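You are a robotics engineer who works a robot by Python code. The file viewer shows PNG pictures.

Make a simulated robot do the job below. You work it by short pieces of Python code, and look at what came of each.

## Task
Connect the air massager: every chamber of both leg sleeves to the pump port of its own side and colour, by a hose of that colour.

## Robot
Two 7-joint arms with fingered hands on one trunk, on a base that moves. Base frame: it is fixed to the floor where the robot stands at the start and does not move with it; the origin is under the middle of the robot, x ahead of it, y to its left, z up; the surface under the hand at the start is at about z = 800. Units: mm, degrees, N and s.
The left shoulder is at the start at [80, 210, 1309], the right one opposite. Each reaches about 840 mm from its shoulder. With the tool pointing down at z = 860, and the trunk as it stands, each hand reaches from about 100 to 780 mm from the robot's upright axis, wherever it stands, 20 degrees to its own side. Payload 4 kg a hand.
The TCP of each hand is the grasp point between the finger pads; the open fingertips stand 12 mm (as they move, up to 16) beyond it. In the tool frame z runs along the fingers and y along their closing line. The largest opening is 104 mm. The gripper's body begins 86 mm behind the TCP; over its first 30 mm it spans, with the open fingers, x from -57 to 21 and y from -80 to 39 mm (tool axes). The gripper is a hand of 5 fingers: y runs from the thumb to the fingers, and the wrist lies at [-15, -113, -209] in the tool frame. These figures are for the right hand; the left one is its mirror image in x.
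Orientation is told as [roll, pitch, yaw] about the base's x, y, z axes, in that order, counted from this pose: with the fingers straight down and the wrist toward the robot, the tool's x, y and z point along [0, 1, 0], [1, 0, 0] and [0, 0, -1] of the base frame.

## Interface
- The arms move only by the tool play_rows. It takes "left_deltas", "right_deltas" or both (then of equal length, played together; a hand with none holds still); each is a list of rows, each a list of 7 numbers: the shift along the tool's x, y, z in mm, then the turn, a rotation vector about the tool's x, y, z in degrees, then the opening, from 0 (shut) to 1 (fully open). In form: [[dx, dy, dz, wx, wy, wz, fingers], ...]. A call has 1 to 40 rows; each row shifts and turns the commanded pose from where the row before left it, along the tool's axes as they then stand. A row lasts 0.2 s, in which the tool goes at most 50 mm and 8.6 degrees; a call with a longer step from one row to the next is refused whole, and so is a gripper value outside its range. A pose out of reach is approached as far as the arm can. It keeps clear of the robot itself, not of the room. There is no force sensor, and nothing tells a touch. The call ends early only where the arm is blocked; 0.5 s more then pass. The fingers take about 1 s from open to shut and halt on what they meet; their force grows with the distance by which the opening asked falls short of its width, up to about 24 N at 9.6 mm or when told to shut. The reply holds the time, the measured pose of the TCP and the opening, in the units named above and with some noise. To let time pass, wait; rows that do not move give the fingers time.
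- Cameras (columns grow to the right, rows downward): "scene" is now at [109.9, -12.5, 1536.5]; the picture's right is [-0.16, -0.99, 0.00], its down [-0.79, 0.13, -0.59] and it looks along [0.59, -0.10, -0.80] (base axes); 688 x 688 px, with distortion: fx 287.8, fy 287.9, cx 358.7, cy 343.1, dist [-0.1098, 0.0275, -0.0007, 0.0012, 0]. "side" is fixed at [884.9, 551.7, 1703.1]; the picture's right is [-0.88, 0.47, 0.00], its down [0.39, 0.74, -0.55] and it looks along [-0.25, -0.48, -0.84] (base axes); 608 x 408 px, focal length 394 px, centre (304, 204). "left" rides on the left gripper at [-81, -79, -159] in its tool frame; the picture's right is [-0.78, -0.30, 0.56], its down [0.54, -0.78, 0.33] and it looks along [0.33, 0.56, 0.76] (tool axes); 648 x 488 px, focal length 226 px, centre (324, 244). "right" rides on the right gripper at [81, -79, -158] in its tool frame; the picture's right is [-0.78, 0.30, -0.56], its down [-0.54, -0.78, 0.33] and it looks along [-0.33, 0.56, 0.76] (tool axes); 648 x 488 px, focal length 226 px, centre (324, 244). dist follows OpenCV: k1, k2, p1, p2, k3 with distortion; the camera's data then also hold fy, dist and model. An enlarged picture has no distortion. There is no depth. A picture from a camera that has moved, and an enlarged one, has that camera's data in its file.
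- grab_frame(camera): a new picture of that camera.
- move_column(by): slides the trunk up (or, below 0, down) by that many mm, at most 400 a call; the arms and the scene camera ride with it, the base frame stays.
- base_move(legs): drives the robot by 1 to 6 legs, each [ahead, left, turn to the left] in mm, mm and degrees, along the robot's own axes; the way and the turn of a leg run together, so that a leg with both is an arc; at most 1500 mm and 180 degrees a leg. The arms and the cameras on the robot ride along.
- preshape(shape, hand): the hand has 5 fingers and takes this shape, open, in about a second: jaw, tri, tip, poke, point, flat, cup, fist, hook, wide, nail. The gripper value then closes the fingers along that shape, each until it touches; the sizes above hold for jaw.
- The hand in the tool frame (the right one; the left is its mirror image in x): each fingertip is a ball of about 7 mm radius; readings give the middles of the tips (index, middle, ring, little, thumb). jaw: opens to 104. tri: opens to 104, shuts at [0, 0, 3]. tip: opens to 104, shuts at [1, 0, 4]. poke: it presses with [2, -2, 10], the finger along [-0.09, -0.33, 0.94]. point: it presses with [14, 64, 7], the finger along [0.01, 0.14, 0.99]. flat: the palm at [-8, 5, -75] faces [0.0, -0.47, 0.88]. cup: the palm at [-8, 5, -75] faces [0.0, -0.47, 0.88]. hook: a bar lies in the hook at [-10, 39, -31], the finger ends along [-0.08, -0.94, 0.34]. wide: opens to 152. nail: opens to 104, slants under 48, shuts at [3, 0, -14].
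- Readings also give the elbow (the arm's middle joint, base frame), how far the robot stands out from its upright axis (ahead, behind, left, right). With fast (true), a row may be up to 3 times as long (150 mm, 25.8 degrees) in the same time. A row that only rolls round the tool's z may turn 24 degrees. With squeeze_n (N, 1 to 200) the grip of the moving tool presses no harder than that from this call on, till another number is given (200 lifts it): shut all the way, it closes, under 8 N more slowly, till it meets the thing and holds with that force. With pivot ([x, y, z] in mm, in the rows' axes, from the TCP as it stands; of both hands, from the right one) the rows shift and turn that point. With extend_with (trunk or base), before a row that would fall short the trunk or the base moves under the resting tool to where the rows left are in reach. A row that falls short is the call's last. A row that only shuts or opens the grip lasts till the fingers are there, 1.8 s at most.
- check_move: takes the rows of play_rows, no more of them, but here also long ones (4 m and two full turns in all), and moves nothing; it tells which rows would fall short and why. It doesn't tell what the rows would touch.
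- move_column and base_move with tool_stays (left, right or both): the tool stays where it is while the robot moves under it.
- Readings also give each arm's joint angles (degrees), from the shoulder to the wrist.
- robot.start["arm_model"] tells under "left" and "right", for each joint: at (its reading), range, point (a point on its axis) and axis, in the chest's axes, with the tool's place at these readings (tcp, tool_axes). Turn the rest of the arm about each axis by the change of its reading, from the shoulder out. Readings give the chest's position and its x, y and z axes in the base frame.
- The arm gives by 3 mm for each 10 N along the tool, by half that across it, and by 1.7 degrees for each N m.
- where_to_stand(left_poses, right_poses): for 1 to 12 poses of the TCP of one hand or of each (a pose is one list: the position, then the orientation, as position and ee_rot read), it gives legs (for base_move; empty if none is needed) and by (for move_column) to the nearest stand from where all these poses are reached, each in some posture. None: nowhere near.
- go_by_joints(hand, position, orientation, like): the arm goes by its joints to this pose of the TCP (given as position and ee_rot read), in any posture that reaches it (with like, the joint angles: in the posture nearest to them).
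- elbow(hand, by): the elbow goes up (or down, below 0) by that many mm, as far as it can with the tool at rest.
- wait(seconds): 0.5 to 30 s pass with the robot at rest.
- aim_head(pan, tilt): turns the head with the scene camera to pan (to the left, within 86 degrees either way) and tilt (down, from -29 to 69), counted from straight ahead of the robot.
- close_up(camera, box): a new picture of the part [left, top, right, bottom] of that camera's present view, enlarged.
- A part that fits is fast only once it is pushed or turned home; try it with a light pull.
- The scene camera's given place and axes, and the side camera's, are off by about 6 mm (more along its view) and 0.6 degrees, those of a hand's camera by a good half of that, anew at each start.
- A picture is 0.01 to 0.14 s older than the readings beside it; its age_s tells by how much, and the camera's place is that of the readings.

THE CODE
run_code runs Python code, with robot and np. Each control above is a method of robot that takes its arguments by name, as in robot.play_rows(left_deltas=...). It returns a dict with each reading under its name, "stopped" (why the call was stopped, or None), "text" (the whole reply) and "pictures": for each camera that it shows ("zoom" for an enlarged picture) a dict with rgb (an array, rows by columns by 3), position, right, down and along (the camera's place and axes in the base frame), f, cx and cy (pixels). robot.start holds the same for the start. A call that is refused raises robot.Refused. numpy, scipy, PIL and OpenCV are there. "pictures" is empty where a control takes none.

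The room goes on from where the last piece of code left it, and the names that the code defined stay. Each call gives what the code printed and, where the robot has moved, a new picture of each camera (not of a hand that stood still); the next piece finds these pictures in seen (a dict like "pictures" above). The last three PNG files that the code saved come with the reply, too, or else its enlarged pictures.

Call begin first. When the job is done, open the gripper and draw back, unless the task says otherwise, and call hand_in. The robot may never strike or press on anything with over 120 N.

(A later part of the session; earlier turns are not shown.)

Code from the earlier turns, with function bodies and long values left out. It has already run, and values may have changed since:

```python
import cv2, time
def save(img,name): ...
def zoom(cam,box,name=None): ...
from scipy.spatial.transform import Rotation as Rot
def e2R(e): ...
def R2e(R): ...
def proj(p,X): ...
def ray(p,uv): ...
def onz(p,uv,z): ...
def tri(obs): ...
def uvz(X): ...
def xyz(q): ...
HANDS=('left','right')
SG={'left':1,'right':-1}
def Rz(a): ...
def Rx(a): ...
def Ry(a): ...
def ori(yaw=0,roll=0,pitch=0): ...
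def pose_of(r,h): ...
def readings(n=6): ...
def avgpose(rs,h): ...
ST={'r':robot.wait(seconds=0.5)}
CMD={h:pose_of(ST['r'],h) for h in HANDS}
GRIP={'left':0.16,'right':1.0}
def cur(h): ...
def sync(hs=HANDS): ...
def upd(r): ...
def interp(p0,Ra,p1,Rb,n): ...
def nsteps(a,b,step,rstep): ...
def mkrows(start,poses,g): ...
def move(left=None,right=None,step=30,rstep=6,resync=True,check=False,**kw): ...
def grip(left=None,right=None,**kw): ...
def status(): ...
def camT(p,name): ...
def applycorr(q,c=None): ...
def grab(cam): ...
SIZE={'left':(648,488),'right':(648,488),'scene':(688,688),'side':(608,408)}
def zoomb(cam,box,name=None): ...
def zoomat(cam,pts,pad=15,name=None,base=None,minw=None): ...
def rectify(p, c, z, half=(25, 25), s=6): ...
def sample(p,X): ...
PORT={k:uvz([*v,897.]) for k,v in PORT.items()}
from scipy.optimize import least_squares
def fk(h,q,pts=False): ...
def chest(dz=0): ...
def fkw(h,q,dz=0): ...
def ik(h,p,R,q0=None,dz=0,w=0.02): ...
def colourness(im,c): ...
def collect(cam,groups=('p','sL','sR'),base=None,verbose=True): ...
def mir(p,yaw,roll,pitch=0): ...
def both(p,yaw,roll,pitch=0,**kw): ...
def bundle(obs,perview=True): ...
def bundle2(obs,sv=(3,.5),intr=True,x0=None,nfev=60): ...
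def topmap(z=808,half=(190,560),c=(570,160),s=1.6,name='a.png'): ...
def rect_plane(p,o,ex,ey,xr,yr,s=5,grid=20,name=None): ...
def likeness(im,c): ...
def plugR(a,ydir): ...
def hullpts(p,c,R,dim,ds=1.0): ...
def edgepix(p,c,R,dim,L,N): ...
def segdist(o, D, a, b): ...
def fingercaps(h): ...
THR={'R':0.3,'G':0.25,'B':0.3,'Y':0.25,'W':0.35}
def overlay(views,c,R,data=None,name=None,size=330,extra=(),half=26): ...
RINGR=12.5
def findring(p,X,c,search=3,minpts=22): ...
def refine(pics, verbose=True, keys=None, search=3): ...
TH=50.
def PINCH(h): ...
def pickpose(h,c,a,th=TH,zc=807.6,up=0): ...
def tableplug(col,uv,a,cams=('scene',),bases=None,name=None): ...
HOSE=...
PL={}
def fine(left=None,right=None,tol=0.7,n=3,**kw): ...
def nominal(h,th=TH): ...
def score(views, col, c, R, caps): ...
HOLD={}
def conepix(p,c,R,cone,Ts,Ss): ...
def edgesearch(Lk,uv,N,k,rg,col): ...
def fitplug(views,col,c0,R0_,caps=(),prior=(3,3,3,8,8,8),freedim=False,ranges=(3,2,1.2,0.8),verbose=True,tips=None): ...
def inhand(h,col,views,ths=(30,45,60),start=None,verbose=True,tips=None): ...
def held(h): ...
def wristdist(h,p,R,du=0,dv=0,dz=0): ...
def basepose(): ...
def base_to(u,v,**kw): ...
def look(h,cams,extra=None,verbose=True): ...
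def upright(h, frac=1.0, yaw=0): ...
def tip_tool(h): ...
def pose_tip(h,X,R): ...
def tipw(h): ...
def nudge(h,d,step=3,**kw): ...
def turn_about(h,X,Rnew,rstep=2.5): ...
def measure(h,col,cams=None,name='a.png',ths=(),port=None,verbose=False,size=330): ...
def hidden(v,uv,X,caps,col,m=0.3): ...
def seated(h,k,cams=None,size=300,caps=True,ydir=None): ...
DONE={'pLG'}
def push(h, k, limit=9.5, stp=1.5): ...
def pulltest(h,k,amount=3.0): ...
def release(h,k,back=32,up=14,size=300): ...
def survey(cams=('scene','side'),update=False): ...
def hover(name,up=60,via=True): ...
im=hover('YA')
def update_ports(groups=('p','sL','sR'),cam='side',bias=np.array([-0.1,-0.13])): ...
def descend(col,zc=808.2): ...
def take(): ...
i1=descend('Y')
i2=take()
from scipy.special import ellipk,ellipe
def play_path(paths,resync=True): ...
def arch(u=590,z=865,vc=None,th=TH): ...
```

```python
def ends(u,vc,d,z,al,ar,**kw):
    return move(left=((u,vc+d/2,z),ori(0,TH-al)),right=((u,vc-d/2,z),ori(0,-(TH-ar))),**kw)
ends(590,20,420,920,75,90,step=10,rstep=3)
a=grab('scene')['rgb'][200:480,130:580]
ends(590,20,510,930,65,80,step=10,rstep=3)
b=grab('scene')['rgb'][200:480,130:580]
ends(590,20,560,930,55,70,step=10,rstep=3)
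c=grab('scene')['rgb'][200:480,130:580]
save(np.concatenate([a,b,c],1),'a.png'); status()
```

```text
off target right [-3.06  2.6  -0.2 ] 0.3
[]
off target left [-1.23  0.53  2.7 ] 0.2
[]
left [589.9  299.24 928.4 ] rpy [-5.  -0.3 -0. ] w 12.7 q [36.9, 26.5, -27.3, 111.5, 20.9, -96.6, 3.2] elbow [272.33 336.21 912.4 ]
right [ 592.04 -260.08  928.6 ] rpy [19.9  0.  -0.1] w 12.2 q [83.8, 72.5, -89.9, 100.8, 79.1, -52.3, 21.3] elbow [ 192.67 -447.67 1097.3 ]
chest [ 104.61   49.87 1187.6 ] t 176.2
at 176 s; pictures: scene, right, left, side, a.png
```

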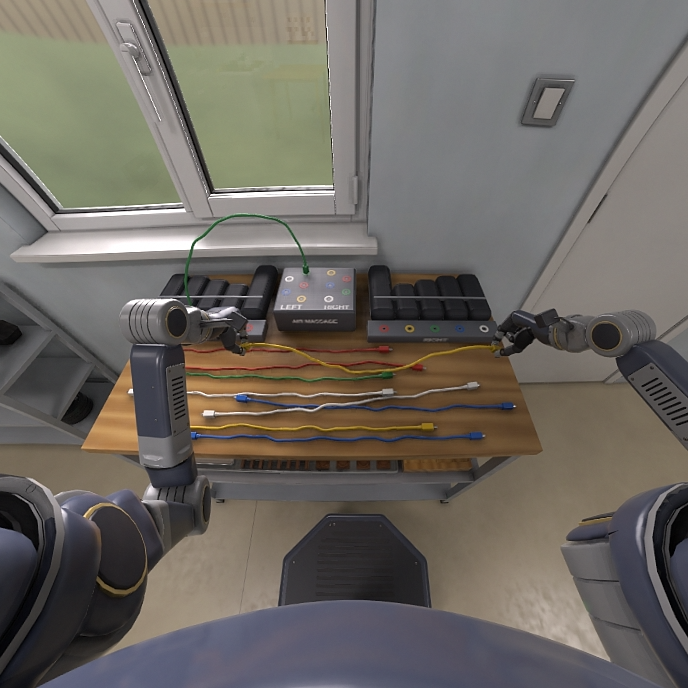

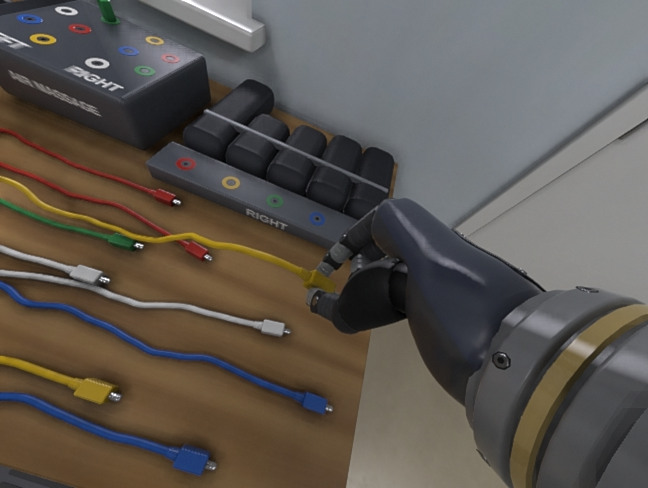

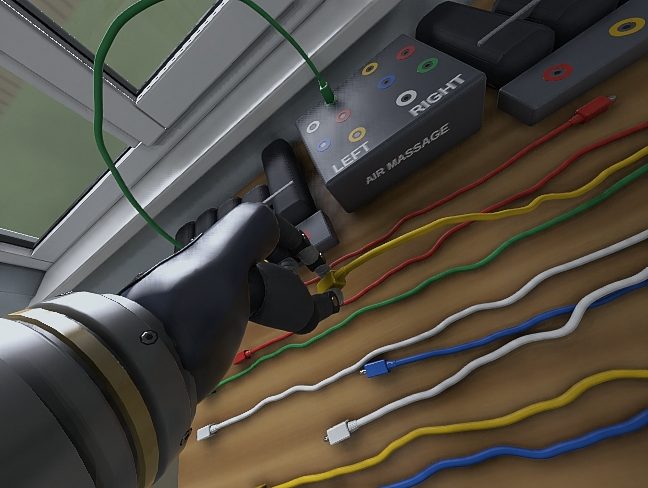

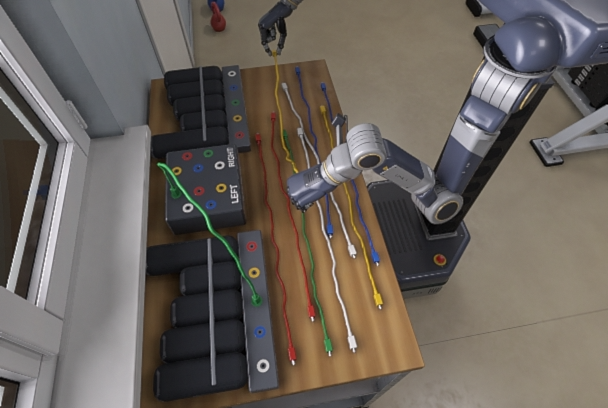

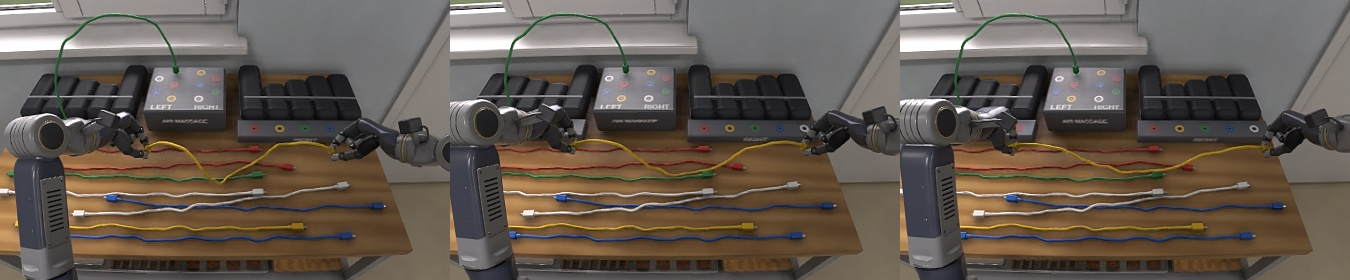

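```python
class Rod:
    # units: length L=1 (between the cones' ends plus half plugs), EI=1; G = weight number (L/lg)^3
    def __init__(s,G,n=22,L=600.):
        s.n=n; s.G=G; s.L=L; s.R=None
        s.Lap=np.kron(np.diag([3.]+[2.]*(n-2)+[3.])-np.eye(n,k=1)-np.eye(n,k=-1),np.eye(3))*n
    def solve(s,pa,Ra,pb,Rb,it=60,floor=803):
        n=s.n; l=1/n; lam=3e4; D=(pb-pa)/s.L
        if s.R is None: s.R=Rot.from_matrix(np.array([Ra]*n))*Rot.from_rotvec(np.outer(np.sin(np.linspace(0,2*np.pi,n))*.05,[0,1,.3]))
        A=Rot.from_matrix(Ra);B=Rot.from_matrix(Rb)
        for _ in range(it):
            t=s.R.apply([1,0,0]); X=np.cumsum(t*l,0); al=Rot.concatenate([A,s.R,B]); kap=(al[1:]*al[:-1].inv()).as_rotvec()*n; kap[0]*=2;kap[-1]*=2
            fz=np.full(n,s.G*l); pen=np.maximum(0,(floor-pa[2])/s.L-X[:,2]); fz-=pen*600
            F=np.outer(np.cumsum(fz[::-1])[::-1]-.5*s.G*l,[0,0,1])+lam*(X[-1]-D)
            g=(kap[:-1]-kap[1:]+l*np.cross(t,F)).ravel()
            J=np.concatenate([-l*np.array([[0,-a[2],a[1]],[a[2],0,-a[0]],[-a[1],a[0],0]]) for a in t],1)
            H=s.Lap+lam*J.T@J+np.eye(3*n)*(0.5+l*np.linalg.norm(F,axis=1).max()+(4 if pen.any() else 0))
            d=-np.linalg.solve(H,g); m=np.abs(d).max(); d*=min(1,.15/m); s.R=Rot.from_rotvec(d.reshape(n,3))*s.R
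            if m<2e-4: break
        s.X=pa+np.r_[[[0,0,0]],X]*s.L
        return kap[0],-kap[-1]
def endframe(h,p,R,th):
    a=R@np.array([SG[h]*np.cos(np.radians(th)),0,np.sin(np.radians(th))]); t=-a if h=='left' else a; y=R[:,1]
    return p-a*20,np.stack([t,y,np.cross(t,y)],1)
def simpath(G,keys,n=10,th=(50,50),show=False,slip=None):
    rod=Rod(G); out=[]; th=list(th); mx=np.zeros(4)
    for k0,k1 in zip(keys[:-1],keys[1:]):
        for s_ in np.linspace(0,1,n+1)[1:]:
            d,z,al,ar,yl,yr,pi=np.array(k0)*(1-s_)+np.array(k1)*s_
            Rl=Ry(pi)@ori(yl,TH-al); Rr=Ry(pi)@ori(-yr,ar-TH)
            for rep in range(6):
                A=endframe('left',np.array([0,d/2,z]),Rl,th[0]); B=endframe('right',np.array([0,-d/2,z]),Rr,th[1])
                Ma,Mb=rod.solve(*A,*B); ta=Ma@Rl[:,1]; tb=-Mb@Rr[:,1]
                if slip and max(abs(ta),abs(tb))>slip+.1:
                    for i,tq in enumerate((ta,tb)): th[i]+=np.sign(tq)*max(0,abs(tq)-slip)*4*SLS
                else: break
            mx=np.maximum(mx,[abs(ta),abs(tb),abs(Ma@A[1][:,2]),abs(Mb@B[1][:,2])])
        mid=rod.X[rod.n//2]
        if show: print(k1,'mid',mid.round(),'torque',round(ta,1),round(tb,1),'max',mx.round(1),'th',np.round(th))
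    return mx,mid,th,rod
SLS=-1
P1=[(640,810,0,0,0,0,0),(625,850,0,0,0,0,0),(540,960,0,0,0,0,0),(460,1060,50,50,0,0,0),(400,1060,90,90,35,35,0),(300,1060,90,90,35,35,0)]
P2=[(640,810,0,0,0,0,0),(628,865,0,0,0,0,0),(585,865,30,30,0,0,0),(465,875,60,60,0,0,0),(290,885,90,90,0,0,0),(420,920,65,65,0,0,0),(560,930,45,45,0,0,0)]
for G in (40,70,110):
    print('G',G); t=time.time(); simpath(G,P1,show=True); simpath(G,P2,show=True); print(time.time()-t)
```

```text
G 40
(625, 850, 0, 0, 0, 0, 0) mid [ 25.  -0. 798.] torque 2.7 2.7 max [2.7 2.7 1.  1. ] th [50 50]
(540, 960, 0, 0, 0, 0, 0) mid [  0.  -0. 811.] torque 6.6 6.6 max [6.6 6.6 1.4 1.4] th [50 50]
(460, 1060, 50, 50, 0, 0, 0) mid [   3.   -0. 1263.] torque -1.6 -1.6 max [9.2 9.2 3.5 3.5] th [50 50]
(400, 1060, 90, 90, 35, 35, 0) mid [   0.   -0. 1260.] torque 2.7 2.7 max [9.2 9.2 3.5 3.5] th [50 50]
(300, 1060, 90, 90, 35, 35, 0) mid [   0.   -0. 1300.] torque 0.3 0.3 max [9.2 9.2 3.5 3.5] th [50 50]
(628, 865, 0, 0, 0, 0, 0) mid [  0.   0. 810.] torque 3.0 3.0 max [3.  3.  0.2 0.2] th [50 50]
(585, 865, 30, 30, 0, 0, 0) mid [  0.  -0. 798.] torque 5.4 5.4 max [5.4 5.4 0.2 0.2] th [50 50]
(465, 875, 60, 60, 0, 0, 0) mid [   0.   -0. 1070.] torque 0.0 0.0 max [5.4 5.4 3.5 3.5] th [50 50]
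(290, 885, 90, 90, 0, 0, 0) mid [   0.   -0. 1128.] torque 0.1 0.1 max [5.4 5.4 3.5 3.5] th [50 50]
(420, 920, 65, 65, 0, 0, 0) mid [   0.   -0. 1134.] torque -0.5 -0.5 max [5.4 5.4 3.5 3.5] th [50 50]
(560, 930, 45, 45, 0, 0, 0) mid [   0.   -0. 1064.] torque 1.0 1.0 max [5.4 5.4 3.5 3.5] th [50 50]
1.7105512619018555
G 70
(625, 850, 0, 0, 0, 0, 0) mid [ 18.  -0. 795.] torque 3.4 3.4 max [3.4 3.4 0.7 0.7] th [50 50]
(540, 960, 0, 0, 0, 0, 0) mid [  0.   0. 810.] torque 7.5 7.5 max [7.5 7.5 1.1 1.1] th [50 50]
(460, 1060, 50, 50, 0, 0, 0) mid [  0.  -0. 933.] torque 10.9 10.9 max [10.9 10.9  1.1  1.1] th [50 50]
(400, 1060, 90, 90, 35, 35, 0) mid [   2.   -0. 1258.] torque 2.4 2.4 max [10.9 10.9  5.8  5.8] th [50 50]
(300, 1060, 90, 90, 35, 35, 0) mid [   0.   -1. 1299.] torque 0.1 0.0 max [10.9 10.9  5.8  5.8] th [50 50]
(628, 865, 0, 0, 0, 0, 0) mid [  0.   0. 809.] torque 3.8 3.8 max [3.8 3.8 0.4 0.4] th [50 50]
(585, 865, 30, 30, 0, 0, 0) mid [  0.  -0. 794.] torque 6.5 6.5 max [6.5 6.5 0.4 0.4] th [50 50]
(465, 875, 60, 60, 0, 0, 0) mid [147.   0. 883.] torque 5.3 5.3 max [6.5 6.5 6.1 6.1] th [50 50]
(290, 885, 90, 90, 0, 0, 0) mid [   1.   -1. 1126.] torque -0.2 -0.2 max [6.5 6.5 6.1 6.1] th [50 50]
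(420, 920, 65, 65, 0, 0, 0) mid [   1.   -1. 1134.] torque -0.5 -0.5 max [6.5 6.5 6.1 6.1] th [50 50]
(560, 930, 45, 45, 0, 0, 0) mid [ 91.  -0. 919.] torque 6.0 6.0 max [6.5 6.5 6.1 6.1] th [50 50]
2.664935827255249
G 110
(625, 850, 0, 0, 0, 0, 0) mid [  1.  -0. 793.] torque 4.2 4.2 max [4.2 4.2 0.5 0.5] th [50 50]
(540, 960, 0, 0, 0, 0, 0) mid [  0.   0. 810.] torque 8.6 8.5 max [8.6 8.5 0.8 0.8] th [50 50]
(460, 1060, 50, 50, 0, 0, 0) mid [  0.   0. 927.] torque 13.1 13.1 max [13.1 13.1  0.8  0.8] th [50 50]
(400, 1060, 90, 90, 35, 35, 0) mid [ 139.   -0. 1159.] torque 7.3 7.3 max [13.1 13.1  7.5  7.5] th [50 50]
(300, 1060, 90, 90, 35, 35, 0) mid [ 182.   -0. 1144.] torque 6.0 5.9 max [13.1 13.1  7.5  7.5] th [50 50]
(628, 865, 0, 0, 0, 0, 0) mid [  0.   1. 807.] torque 4.6 4.6 max [4.6 4.6 0.  0. ] th [50 50]
(585, 865, 30, 30, 0, 0, 0) mid [  0.  -0. 791.] torque 7.7 7.7 max [7.7 7.7 0.  0. ] th [50 50]
(465, 875, 60, 60, 0, 0, 0) mid [  0.  -1. 783.] torque 7.6 7.6 max [7.7 7.7 0.  0. ] th [50 50]
(290, 885, 90, 90, 0, 0, 0) mid [185.  -0. 967.] torque 0.7 0.7 max [10.1 10.1  9.1  9.1] th [50 50]
(420, 920, 65, 65, 0, 0, 0) mid [164.  -0. 922.] torque 5.1 5.1 max [10.1 10.1  9.2  9.1] th [50 50]
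(560, 930, 45, 45, 0, 0, 0) mid [  0.   0. 853.] torque 10.9 10.9 max [11.8 11.7  9.2  9.1] th [50 50]
3.512827157974243
at 176 s; pictures: none, as the robot has not moved
```

```python
t=time.time()
def fam(d1,a1,y1,d2,a2,y2,z=1000,y3=20):
    return [(640,810,0,0,0,0,0),(632,900,0,0,0,0,0),(d1,z,a1,a1,y1,y1,0),(d2,z,a2,a2,y2,y2,0),(340,z,90,90,y3,y3,0)]
for args in [(560,10,35,460,55,60),(590,15,25,500,55,50),(610,20,20,520,60,45),(600,30,30,500,65,45),(620,35,10,540,60,20),(625,45,0,550,60,0),(520,0,50,400,50,70),(560,20,45,430,60,60),(580,25,40,480,70,50)]:
    res=[]
    for G in (65,90):
        mx,mid,th,rod=simpath(G,fam(*args),n=8); res.append((mx[[0,2]].round(1),mid.round()))
    print(args,res)
print(time.time()-t)
```

```text
(560, 10, 35, 460, 55, 60) [(array([6.6, 2.2]), array([   2.,   -0., 1225.])), (array([8.8, 4.6]), array([ 126.,   -0., 1169.]))]
(590, 15, 25, 500, 55, 50) [(array([6.5, 1.9]), array([   2.,   -0., 1225.])), (array([8.7, 4.5]), array([ 126.,   -0., 1169.]))]
(610, 20, 20, 520, 60, 45) [(array([6.4, 1.3]), array([   1.,   -0., 1225.])), (array([8.7, 4.2]), array([ 126.,   -0., 1169.]))]
(600, 30, 30, 500, 65, 45) [(array([6.4, 1.8]), array([   1.,   -0., 1225.])), (array([8.6, 4.2]), array([ 126.,   -0., 1169.]))]
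(620, 35, 10, 540, 60, 20) [(array([6.6, 1.5]), array([   2.,   -0., 1225.])), (array([8.6, 4.4]), array([ 126.,   -0., 1169.]))]
(625, 45, 0, 550, 60, 0) [(array([12.8,  0.8]), array([   2.,   -0., 1225.])), (array([13.3,  4.7]), array([ 126.,   -0., 1169.]))]
(520, 0, 50, 400, 50, 70) [(array([6.7, 3. ]), array([   2.,   -0., 1225.])), (array([9., 5.]), array([ 126.,   -0., 1169.]))]
(560, 20, 45, 430, 60, 60) [(array([6.5, 2.1]), array([   1.,   -0., 1225.])), (array([8.8, 4.6]), array([ 126.,   -0., 1169.]))]
(580, 25, 40, 480, 70, 50) [(array([6.4, 2.2]), array([   1.,   -0., 1225.])), (array([8.7, 4.1]), array([ 126.,   -0., 1170.]))]
11.913024187088013
at 176 s; pictures: none, as the robot has not moved
```

```python
THN={}
for h in HANDS:
    vs=look(h,(h,'scene','side'),verbose=False); c,R=inhand(h,'Y',vs,ths=(10,25,40))
    a=HOLD[h][1][:,0]; THN[h]=np.degrees(np.arctan2(a[2],a[0]*SG[h]))
def pose_c(h,X,R): return np.array(X,float)-R@HOLD[h][0],R
move(left=pose_c('left',(610,385,900),ori(0,THN['left'])),right=pose_c('right',(610,-235,900),ori(0,-THN['right'])),step=12,rstep=3)
move(left=pose_c('left',(637,412,880),ori(0,THN['left'])),right=pose_c('right',(645,-222,880),ori(0,-THN['right'])),step=10)
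fine(left=pose_c('left',(638,413,807.5),ori(0,THN['left'])),right=pose_c('right',(645,-222,807.5),ori(0,-THN['right'])),step=6,n=2,tol=1.2)
grip(left=0.2,right=0.2)
move(**{h:(cur(h)[0]+[0,0,40],cur(h)[1]) for h in HANDS},step=8)
HOSE['YA']=((638,413),(645,-222))
im=hover('YA',via=False); save(im,'a.png')
```

```text
left [('left', 35, 37), ('scene', 30, 33), ('side', 0, 0)] c_tool [-0.24  1.78  6.42] theta 23.4 a_y 1.9 axis [ 0.04  0.88 -0.48] tip [592.54 318.65 911.09]
right [('right', 37, 39), ('scene', 33, 36), ('side', 9, 9)] c_tool [-3.93 -0.96  5.27] theta 3.9 a_y 1.3 axis [ 0.02 -0.91 -0.4 ] tip [ 591.57 -283.02  913.03]
fit Y c [637.45 413.37 806.22] axis [0.09 1.   0.  ] [('left', 51, 53)] 
fit Y c [ 648.29 -222.69  804.08] axis [-0.1  -0.99  0.  ] [('right', 58, 61)]
at 191 s; pictures: scene, right, left, side, a.png
```

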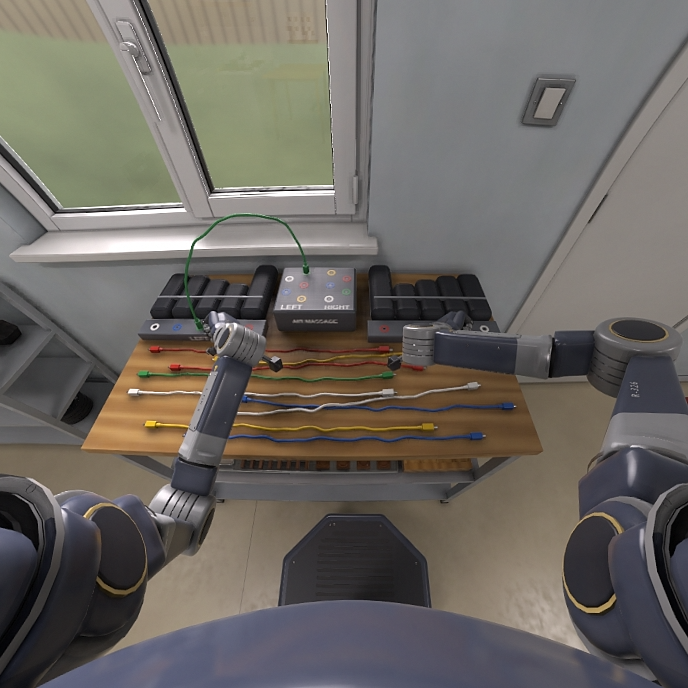

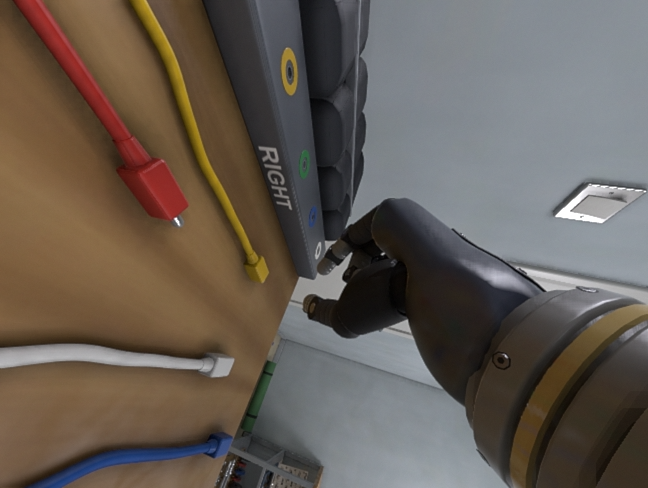

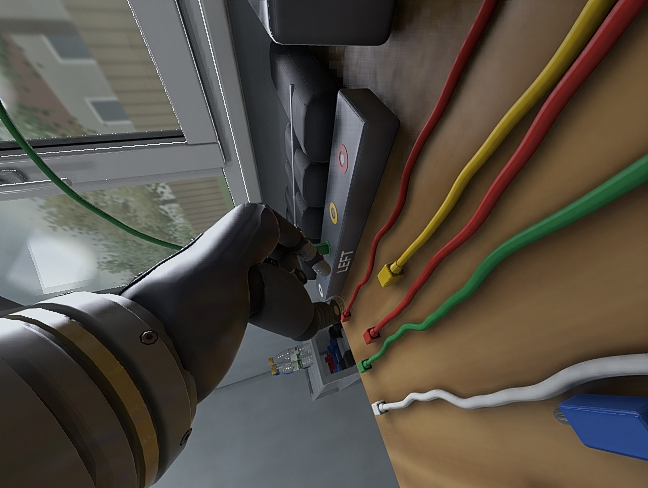

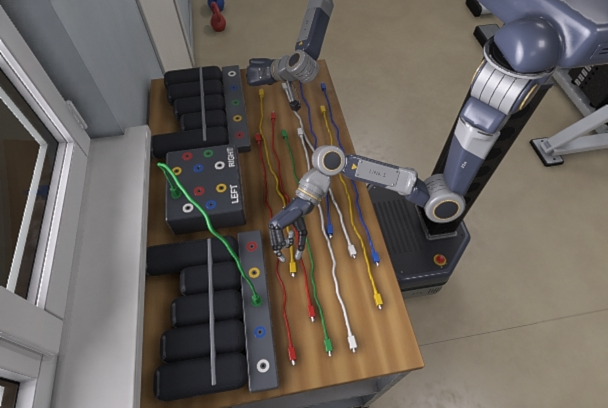

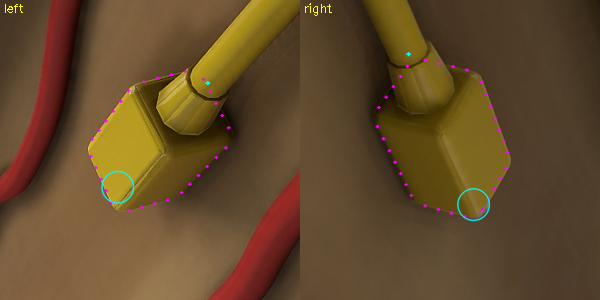

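```python
i1=descend('Y'); i2=take()
def arch(u=560,vc=None,z=1000,y3=45,snap=None):
    pl,pr=cur('left')[0],cur('right')[0]; L=np.linalg.norm(pl-pr)+2; v0=(pl[1]+pr[1])/2; vc=v0 if vc is None else vc; f=L/632
    move(**{h:(cur(h)[0]+[0,-SG[h]*3,850-cur(h)[0][2]],cur(h)[1]) for h in HANDS},step=12)
    keys=[(620,885,-3,5,0),(585,950,12,28,.3),(500,z,52,50,.7),(420,z,75,50,.9),(340,z,90,y3,1)]
    paths={h:[] for h in HANDS}; last={h:CMD[h] for h in HANDS}
    for d,zz,al,yw,s_ in keys:
        tg={h:(np.array([u,v0+(vc-v0)*s_+SG[h]*d*f/2,zz]),ori(SG[h]*yw,SG[h]*(TH-al))) for h in HANDS}
        n=max(nsteps(last[h],tg[h],20,5) for h in HANDS)
        for h in HANDS: paths[h]+=interp(*last[h],*tg[h],n)
        last=tg
    t=robot.check_move(**{h+'_deltas':mkrows(CMD[h],paths[h][:40],GRIP[h]) for h in HANDS})['text']
    print(len(paths['left']),t.split('\n')[0])
    if not t.startswith('every row'): print(t); return
    play_path(paths)
arch(vc=0)
ims=[]
for h in HANDS:
    vs=look(h,(h,'scene','side'),verbose=False); c,R=inhand(h,'Y',vs); print(ST['r'][h+'_fingertips'][0],ST['r'][h+'_fingertips'][4]); ims.append(overlay(vs,c,R,size=250))
status(); save(np.concatenate(ims,1),'a.png')
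```

```text
fit Y c [636.79 413.59 806.86] axis [0.08 1.   0.02] [('left', 43, 45)] 
fit Y c [ 646.7  -219.97  805.71] axis [-0.1 -1.  -0. ] [('right', 26, 26)] 
{'left': array([0.6, 1.1, 1.6]), 'right': array([ 0. , -0.8,  0.1])}
left 9.1 [-1.4, 12.3, 4.2] [0.6, -12.4, 3.6]
right 9.7 [0.8, 11.7, 4.1] [-0.3, -12.2, 3.0]
30 every row is in reach
left [('left', 22, 28), ('scene', 15, 23), ('side', 10, 10)] c_tool [-1.97  0.03  4.41] theta 40.3 a_y -1.4 axis [-0.13  0.1  -0.99] tip [558.9  167.61 976.22]
[-1.4, 12.3, 4.2] [-0.4, -10.8, 2.9]
right [('right', 18, 19), ('scene', 14, 16), ('side', 22, 22)] c_tool [-0.16  1.64  3.52] theta 42.4 a_y -2.6 axis [-0.12 -0.06 -0.99] tip [ 559.69 -168.17  973.43]
[0.8, 11.7, 4.1] [-0.3, -12.2, 3.0]
left [ 558.87  168.23 1001.  ] rpy [-40.   -0.3  45.4] w 9.4 q [-61.3, 18.4, 45.1, 132.3, -25.7, -91.0, 56.9] elbow [209.66 182.84 898.1 ]
right [ 559.83 -167.08  999.  ] rpy [ 40.1  -0.2 -45.3] w 9.7 q [76.3, 80.6, -98.2, 134.0, 28.4, -69.5, 126.6] elbow [ 235.83 -452.68 1141.9 ]
chest [ 104.78   47.4  1188.9 ] t 206.3
at 208 s; pictures: scene, right, left, side, a.png
```

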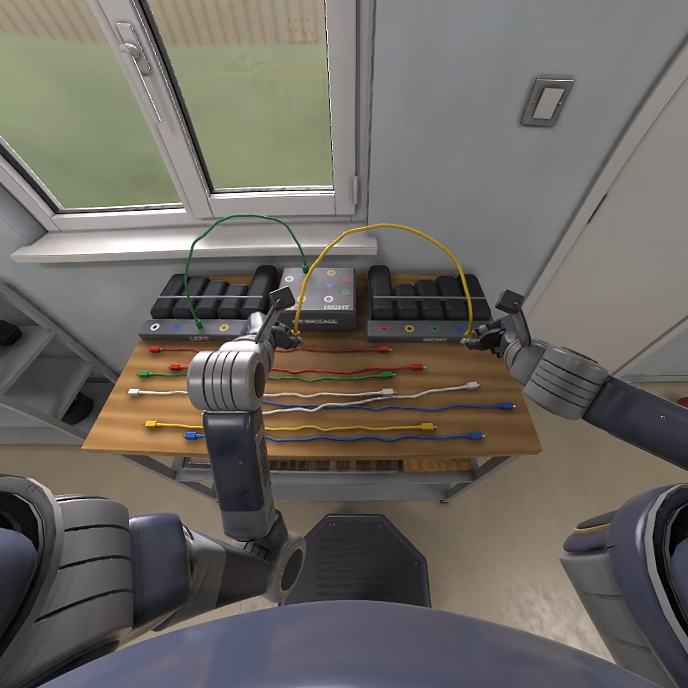

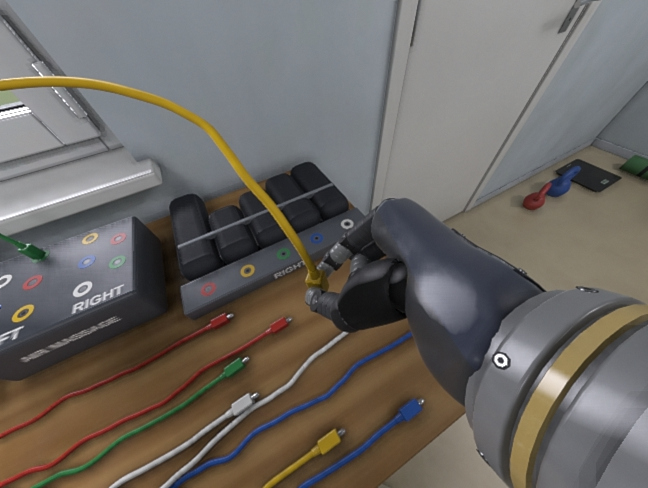

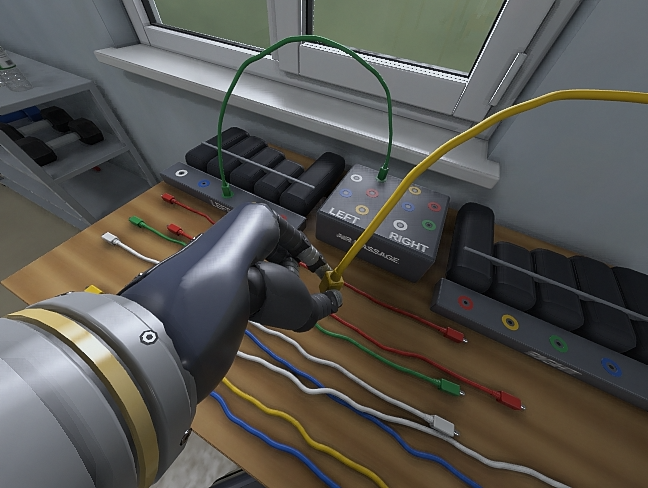

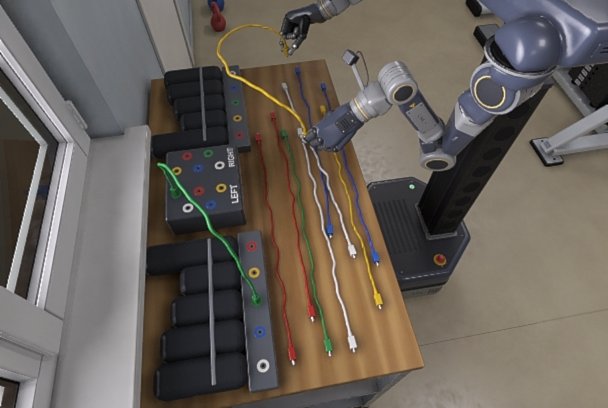

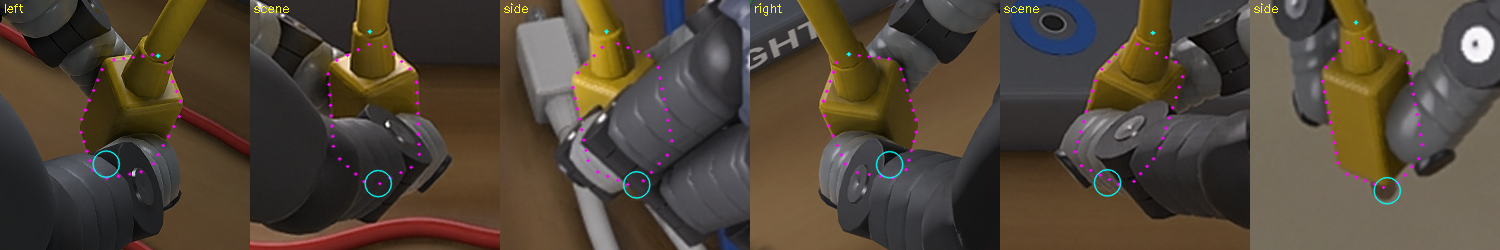

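```python
base_to(102,5)
move(left=((700,110,1000),ori(55,-42)),right=((640,-200,980),ori(-25,42)),step=20)
move(left=((885,122,975),ori(60,-42)),right=((720,-130,940),ori(-10,42)),step=15); 
h='left';k='pRY'
fine(left=pose_tip(h,PORT[k]+[0,0,25],ori(60,-44)),step=8,n=1); status()
i1=measure(h,'Y',port=k)
```

```text
base [105.3   1.8   0.1]
off target left [ 0.37  2.32 -2.8 ] 0.1
[]
left [897.4  126.92 934.5 ] rpy [-43.7   0.   59.9] w 8.0 q [-24.5, 60.0, 36.5, 44.2, -51.1, -45.4, 82.3] elbow [ 406.84   96.34 1021.9 ]
right [ 720.12 -130.66  938.9 ] rpy [42.2  0.1 -9.8] w 9.3 q [47.7, 92.1, -113.3, 86.2, 75.2, -14.0, 77.6] elbow [ 371.05 -440.71 1204.  ]
chest [ 106.67    0.49 1186.5 ] t 217.0
left [('left', 26, 30), ('right', 21, 26), ('scene', 0, 0), ('side', 4, 10)] c_tool [-2.48  0.55  4.72] theta 33.7 a_y -1.7 axis [-0.2   0.08 -0.98] tip [897.36 126.79 910.36]
   tip-port [-1.89  1.07 25.7 ] tilt 12.7 cmd-cur [0. 0. 0.]
at 217 s; pictures: scene, right, left, side, a.png
```

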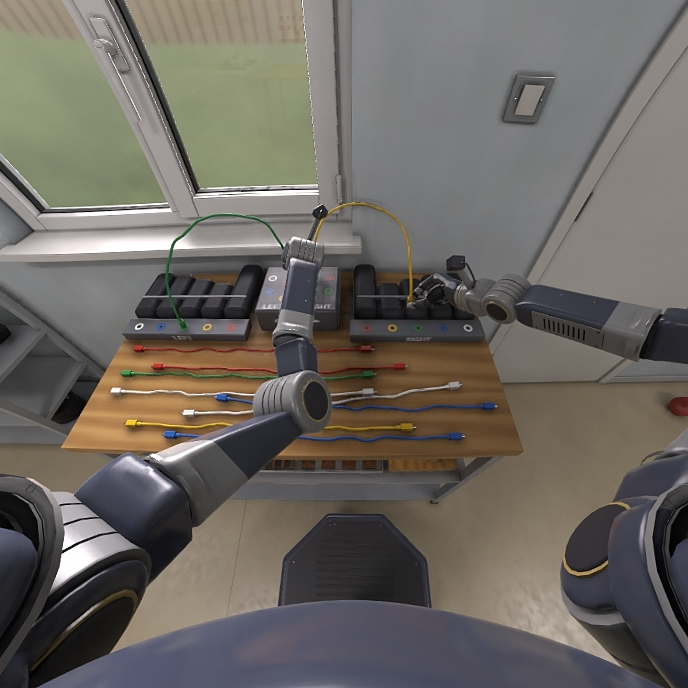

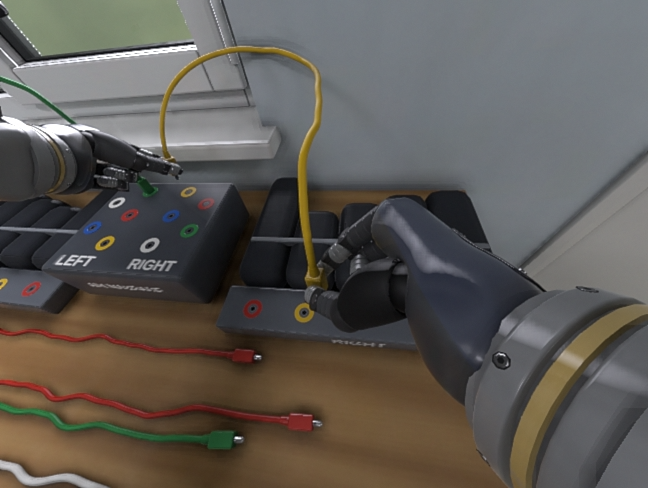

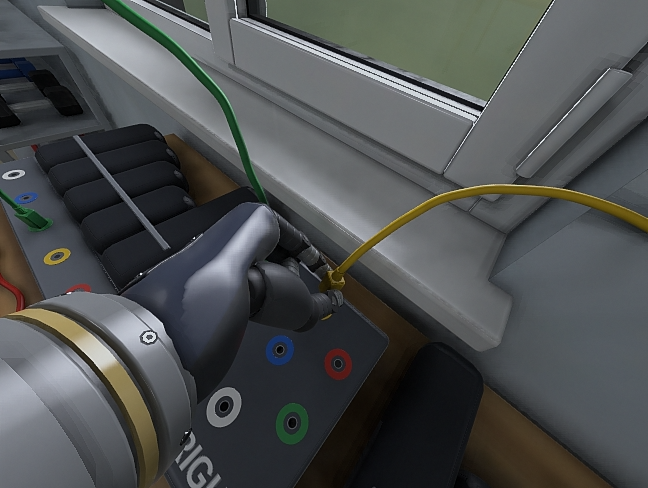

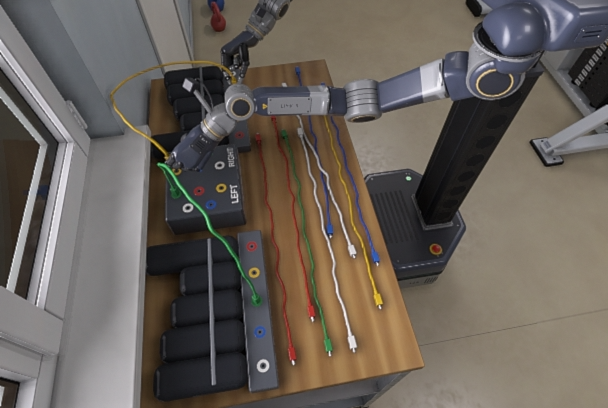

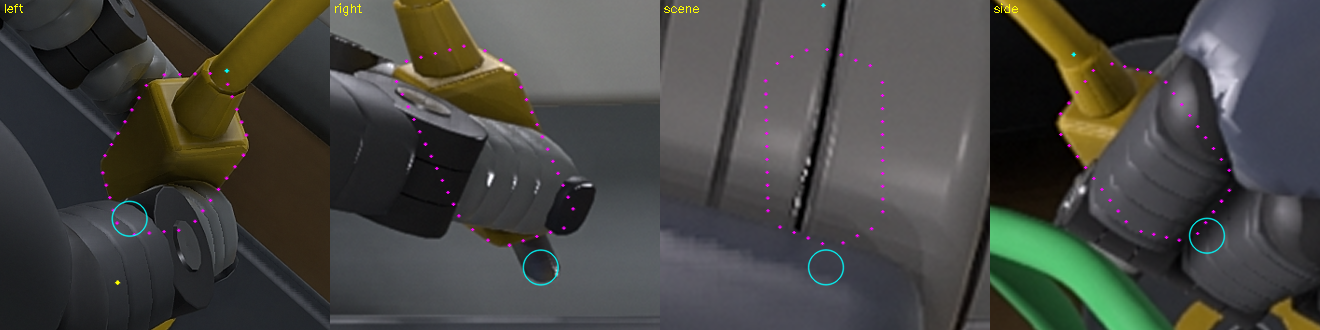

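```python
def rollof(R): return np.degrees(np.arcsin(abs(R[2,0])))
def align(h,k,maxroll=50,cams=None,size=300):
    col=k[2]; ims=[]
    Rn=upright(h,1.0); ex=rollof(Rn)-maxroll
    if ex>0: Rn=Rot.from_rotvec(Rn[:,1]*np.radians(ex*SG[h])).as_matrix()@Rn
    print('hand',R2e(Rn))
    move(**{h:pose_tip(h,PORT[k]+[0,0,9],Rn)},step=5,rstep=2.5)
    ims.append(measure(h,col,port=k,cams=cams,size=size))
    for i in range(3):
        nudge(h,PORT[k]+[0,0,2.5]-tipw(h),step=2); im=measure(h,col,port=k,cams=cams,size=size)
        if np.linalg.norm((tipw(h)-PORT[k])[:2])<1.0: break
    return np.concatenate([ims[0],im],0)
im=align(h,k,cams=('left','right','side')); save(im,'a.png')
```

```text
hand [-50.04  -1.72  60.09]
left [('left', 23, 24), ('right', 23, 24), ('side', 12, 12)] c_tool [-1.28 -0.53  5.03] theta 36.1 a_y -0.1 axis [-0.04  0.05 -1.  ] tip [901.06 124.99 893.82]
   tip-port [ 1.8  -0.72  9.15] tilt 3.8 cmd-cur [0. 0. 0.]
left [('left', 23, 24), ('right', 21, 24), ('side', 12, 12)] c_tool [-0.7   0.34  5.45] theta 36.1 a_y -0.1 axis [-0.04  0.05 -1.  ] tip [900.82 126.41 886.23]
   tip-port [1.57 0.69 1.56] tilt 3.8 cmd-cur [-1.18  0.08  0.25]
left [('left', 21, 22), ('right', 21, 23), ('side', 11, 11)] c_tool [-0.62  0.95  4.95] theta 36.1 a_y -0.4 axis [-0.04  0.05 -1.  ] tip [898.9  125.12 887.6 ]
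   tip-port [-0.35 -0.59  2.94] tilt 3.7 cmd-cur [-0.96  1.34  0.08]
at 220 s; pictures: scene, left, side, a.png
```

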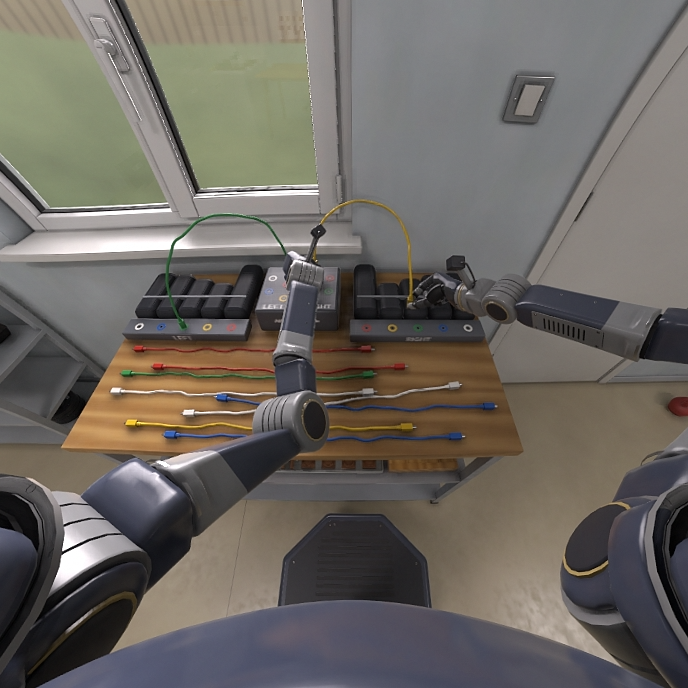

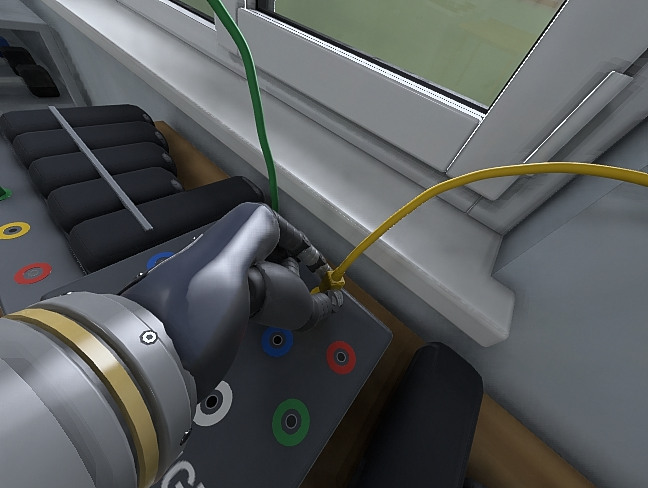

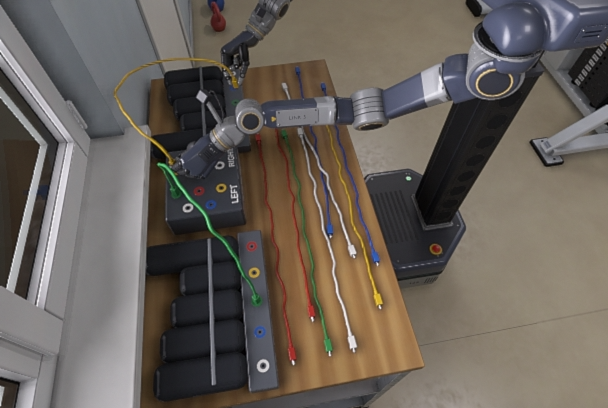

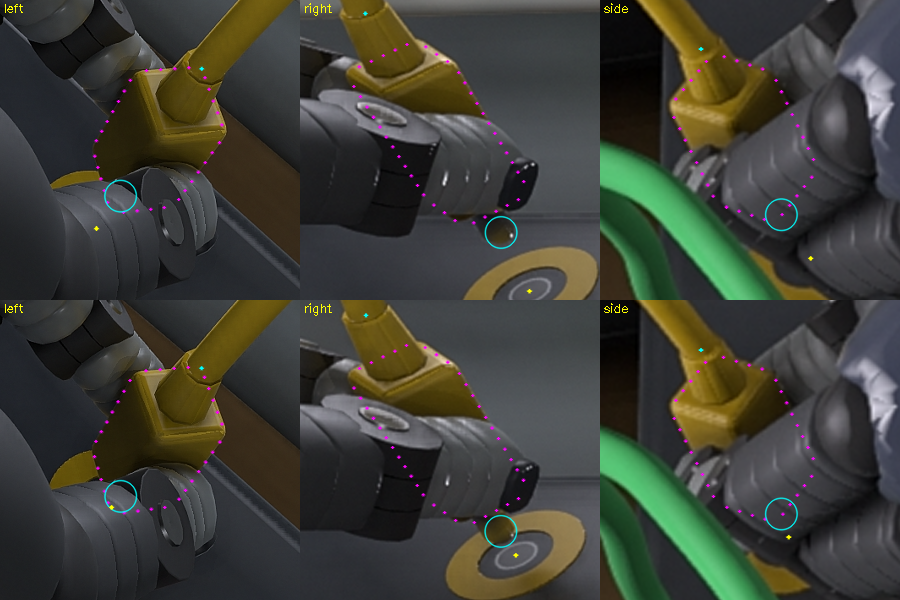

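```python
def enter(h,k,cams=None,size=300,depth=4.0):
    d=PORT[k]-tipw(h); need=-d[2]+depth; z0=cur(h)[0][2]; e0=(CMD[h][0]-cur(h)[0])[2]
    nudge(h,[d[0]*.7,d[1]*.7,-(need-1.5)],step=1.6)
    for i in range(5):
        if z0-cur(h)[0][2]>need-0.6 or (CMD[h][0]-cur(h)[0])[2]<-3.5: break
        nudge(h,[0,0,-1.3],step=1.3)
    return measure(h,k[2],port=k,cams=cams,size=size)
def tipup(h,k,roll=39,cams=None,size=300):
    c,R=held(h); Rt=CMD[h][1]; ex=rollof(Rt)-roll; off=tipw(h)-c; off[2]=0
    if ex>2: turn_about(h,c+(CMD[h][0]-cur(h)[0]),Rot.from_rotvec(Rt[:,1]*np.radians(ex*SG[h])).as_matrix()@Rt)
    nudge(h,off*0.7,step=1.0)
    a=HOLD[h]; c0=PORT[k]+[0,0,c[2]-PORT[k][2]]; p,Rt=cur(h); HOLD[h]=(Rt.T@(c0-p),Rt.T@plugR([0,0,-1],R[:,1]))
    return measure(h,k[2],port=k,cams=cams,size=size)
cams=('left','right','side')
i1=enter(h,k,cams); d=tipw(h)-PORT[k]; ims=[i1]
if d[2]<-2.5 and np.linalg.norm(d[:2])<2:
    ims.append(tipup(h,k,cams=cams)); d=tipw(h)-PORT[k]
    if d[2]<-2.5 and np.linalg.norm(d[:2])<2:
        push(h,k); ims.append(seated(h,k,cams=cams))
save(np.concatenate(ims,0),'a.png')
```

```text
left [('left', 12, 14), ('right', 21, 23), ('side', 8, 13)] c_tool [-1.31 -1.81  4.77] theta 36.7 a_y 5.0 axis [ 0.01  0.13 -0.99] tip [898.44 125.39 881.7 ]
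   tip-port [-0.81 -0.32 -2.96] tilt 7.2 cmd-cur [-0.06  0.7   1.25]
left [('left', 14, 15), ('right', 22, 22), ('side', 4, 4)] c_tool [-3.71 -0.54  5.78] theta 39.7 a_y -2.3 axis [-0.18  0.09 -0.98] tip [897.25 125.9  882.76]
   tip-port [-2.    0.19 -1.9 ] tilt 11.7 cmd-cur [-0.38  1.2   1.2 ]
at 228 s; pictures: scene, left, side, a.png
```

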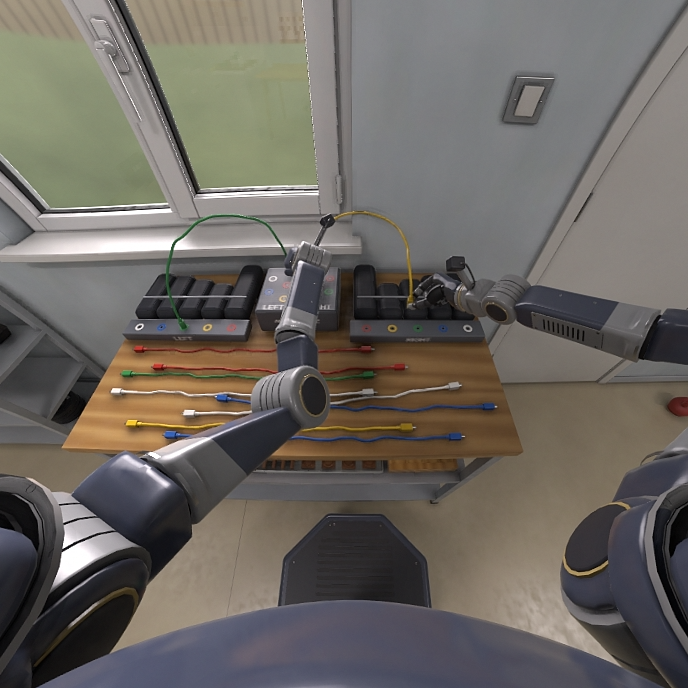

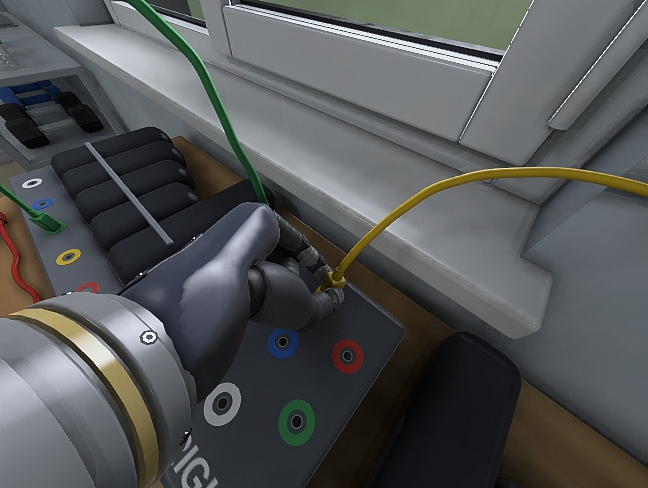

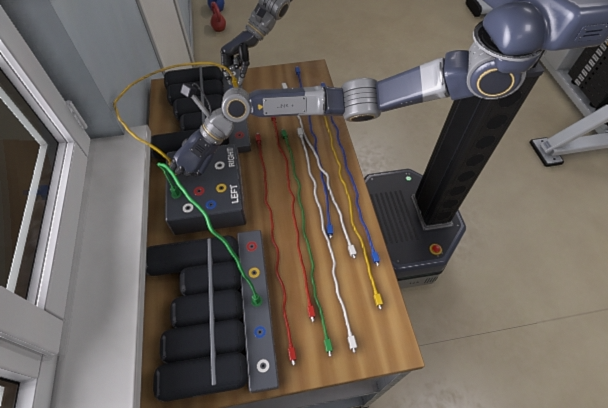

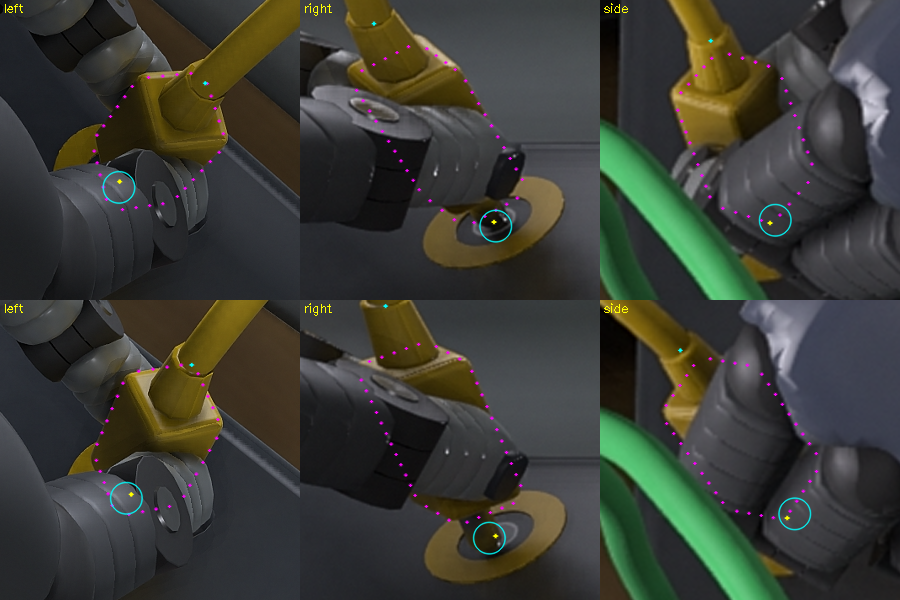

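```python
nudge(h,[0,0,5],step=2); sync([h])
i0=align(h,k,cams=cams)
i1=enter(h,k,cams,depth=6.5)
save(np.concatenate([i0[300:],i1],0),'a.png')
```

```text
hand [-50.06  -2.32  60.69]
left [('left', 10, 14), ('right', 16, 20), ('side', 6, 6)] c_tool [-0.31 -2.03  4.41] theta 36.5 a_y 2.3 axis [-0.   0.1 -1. ] tip [896.47 127.61 892.56]
   tip-port [-2.79  1.9   7.89] tilt 5.7 cmd-cur [0. 0. 0.]
left [('left', 11, 15), ('right', 21, 27), ('side', 9, 9)] c_tool [ 0.07 -0.74  4.66] theta 37.0 a_y 3.7 axis [ 0.01  0.12 -0.99] tip [899.65 125.93 887.5 ]
   tip-port [0.4  0.21 2.84] tilt 6.8 cmd-cur [ 0.57  1.37 -0.69]
left [('left', 13, 14), ('right', 20, 24), ('side', 13, 13)] c_tool [-3.23 -3.08  4.12] theta 36.2 a_y 4.9 axis [ 0.01  0.14 -0.99] tip [899.22 125.47 880.95]
   tip-port [-0.04 -0.24 -3.72] tilt 8.1 cmd-cur [ 0.94 -0.77  0.87]
at 235 s; pictures: scene, left, side, a.png
```

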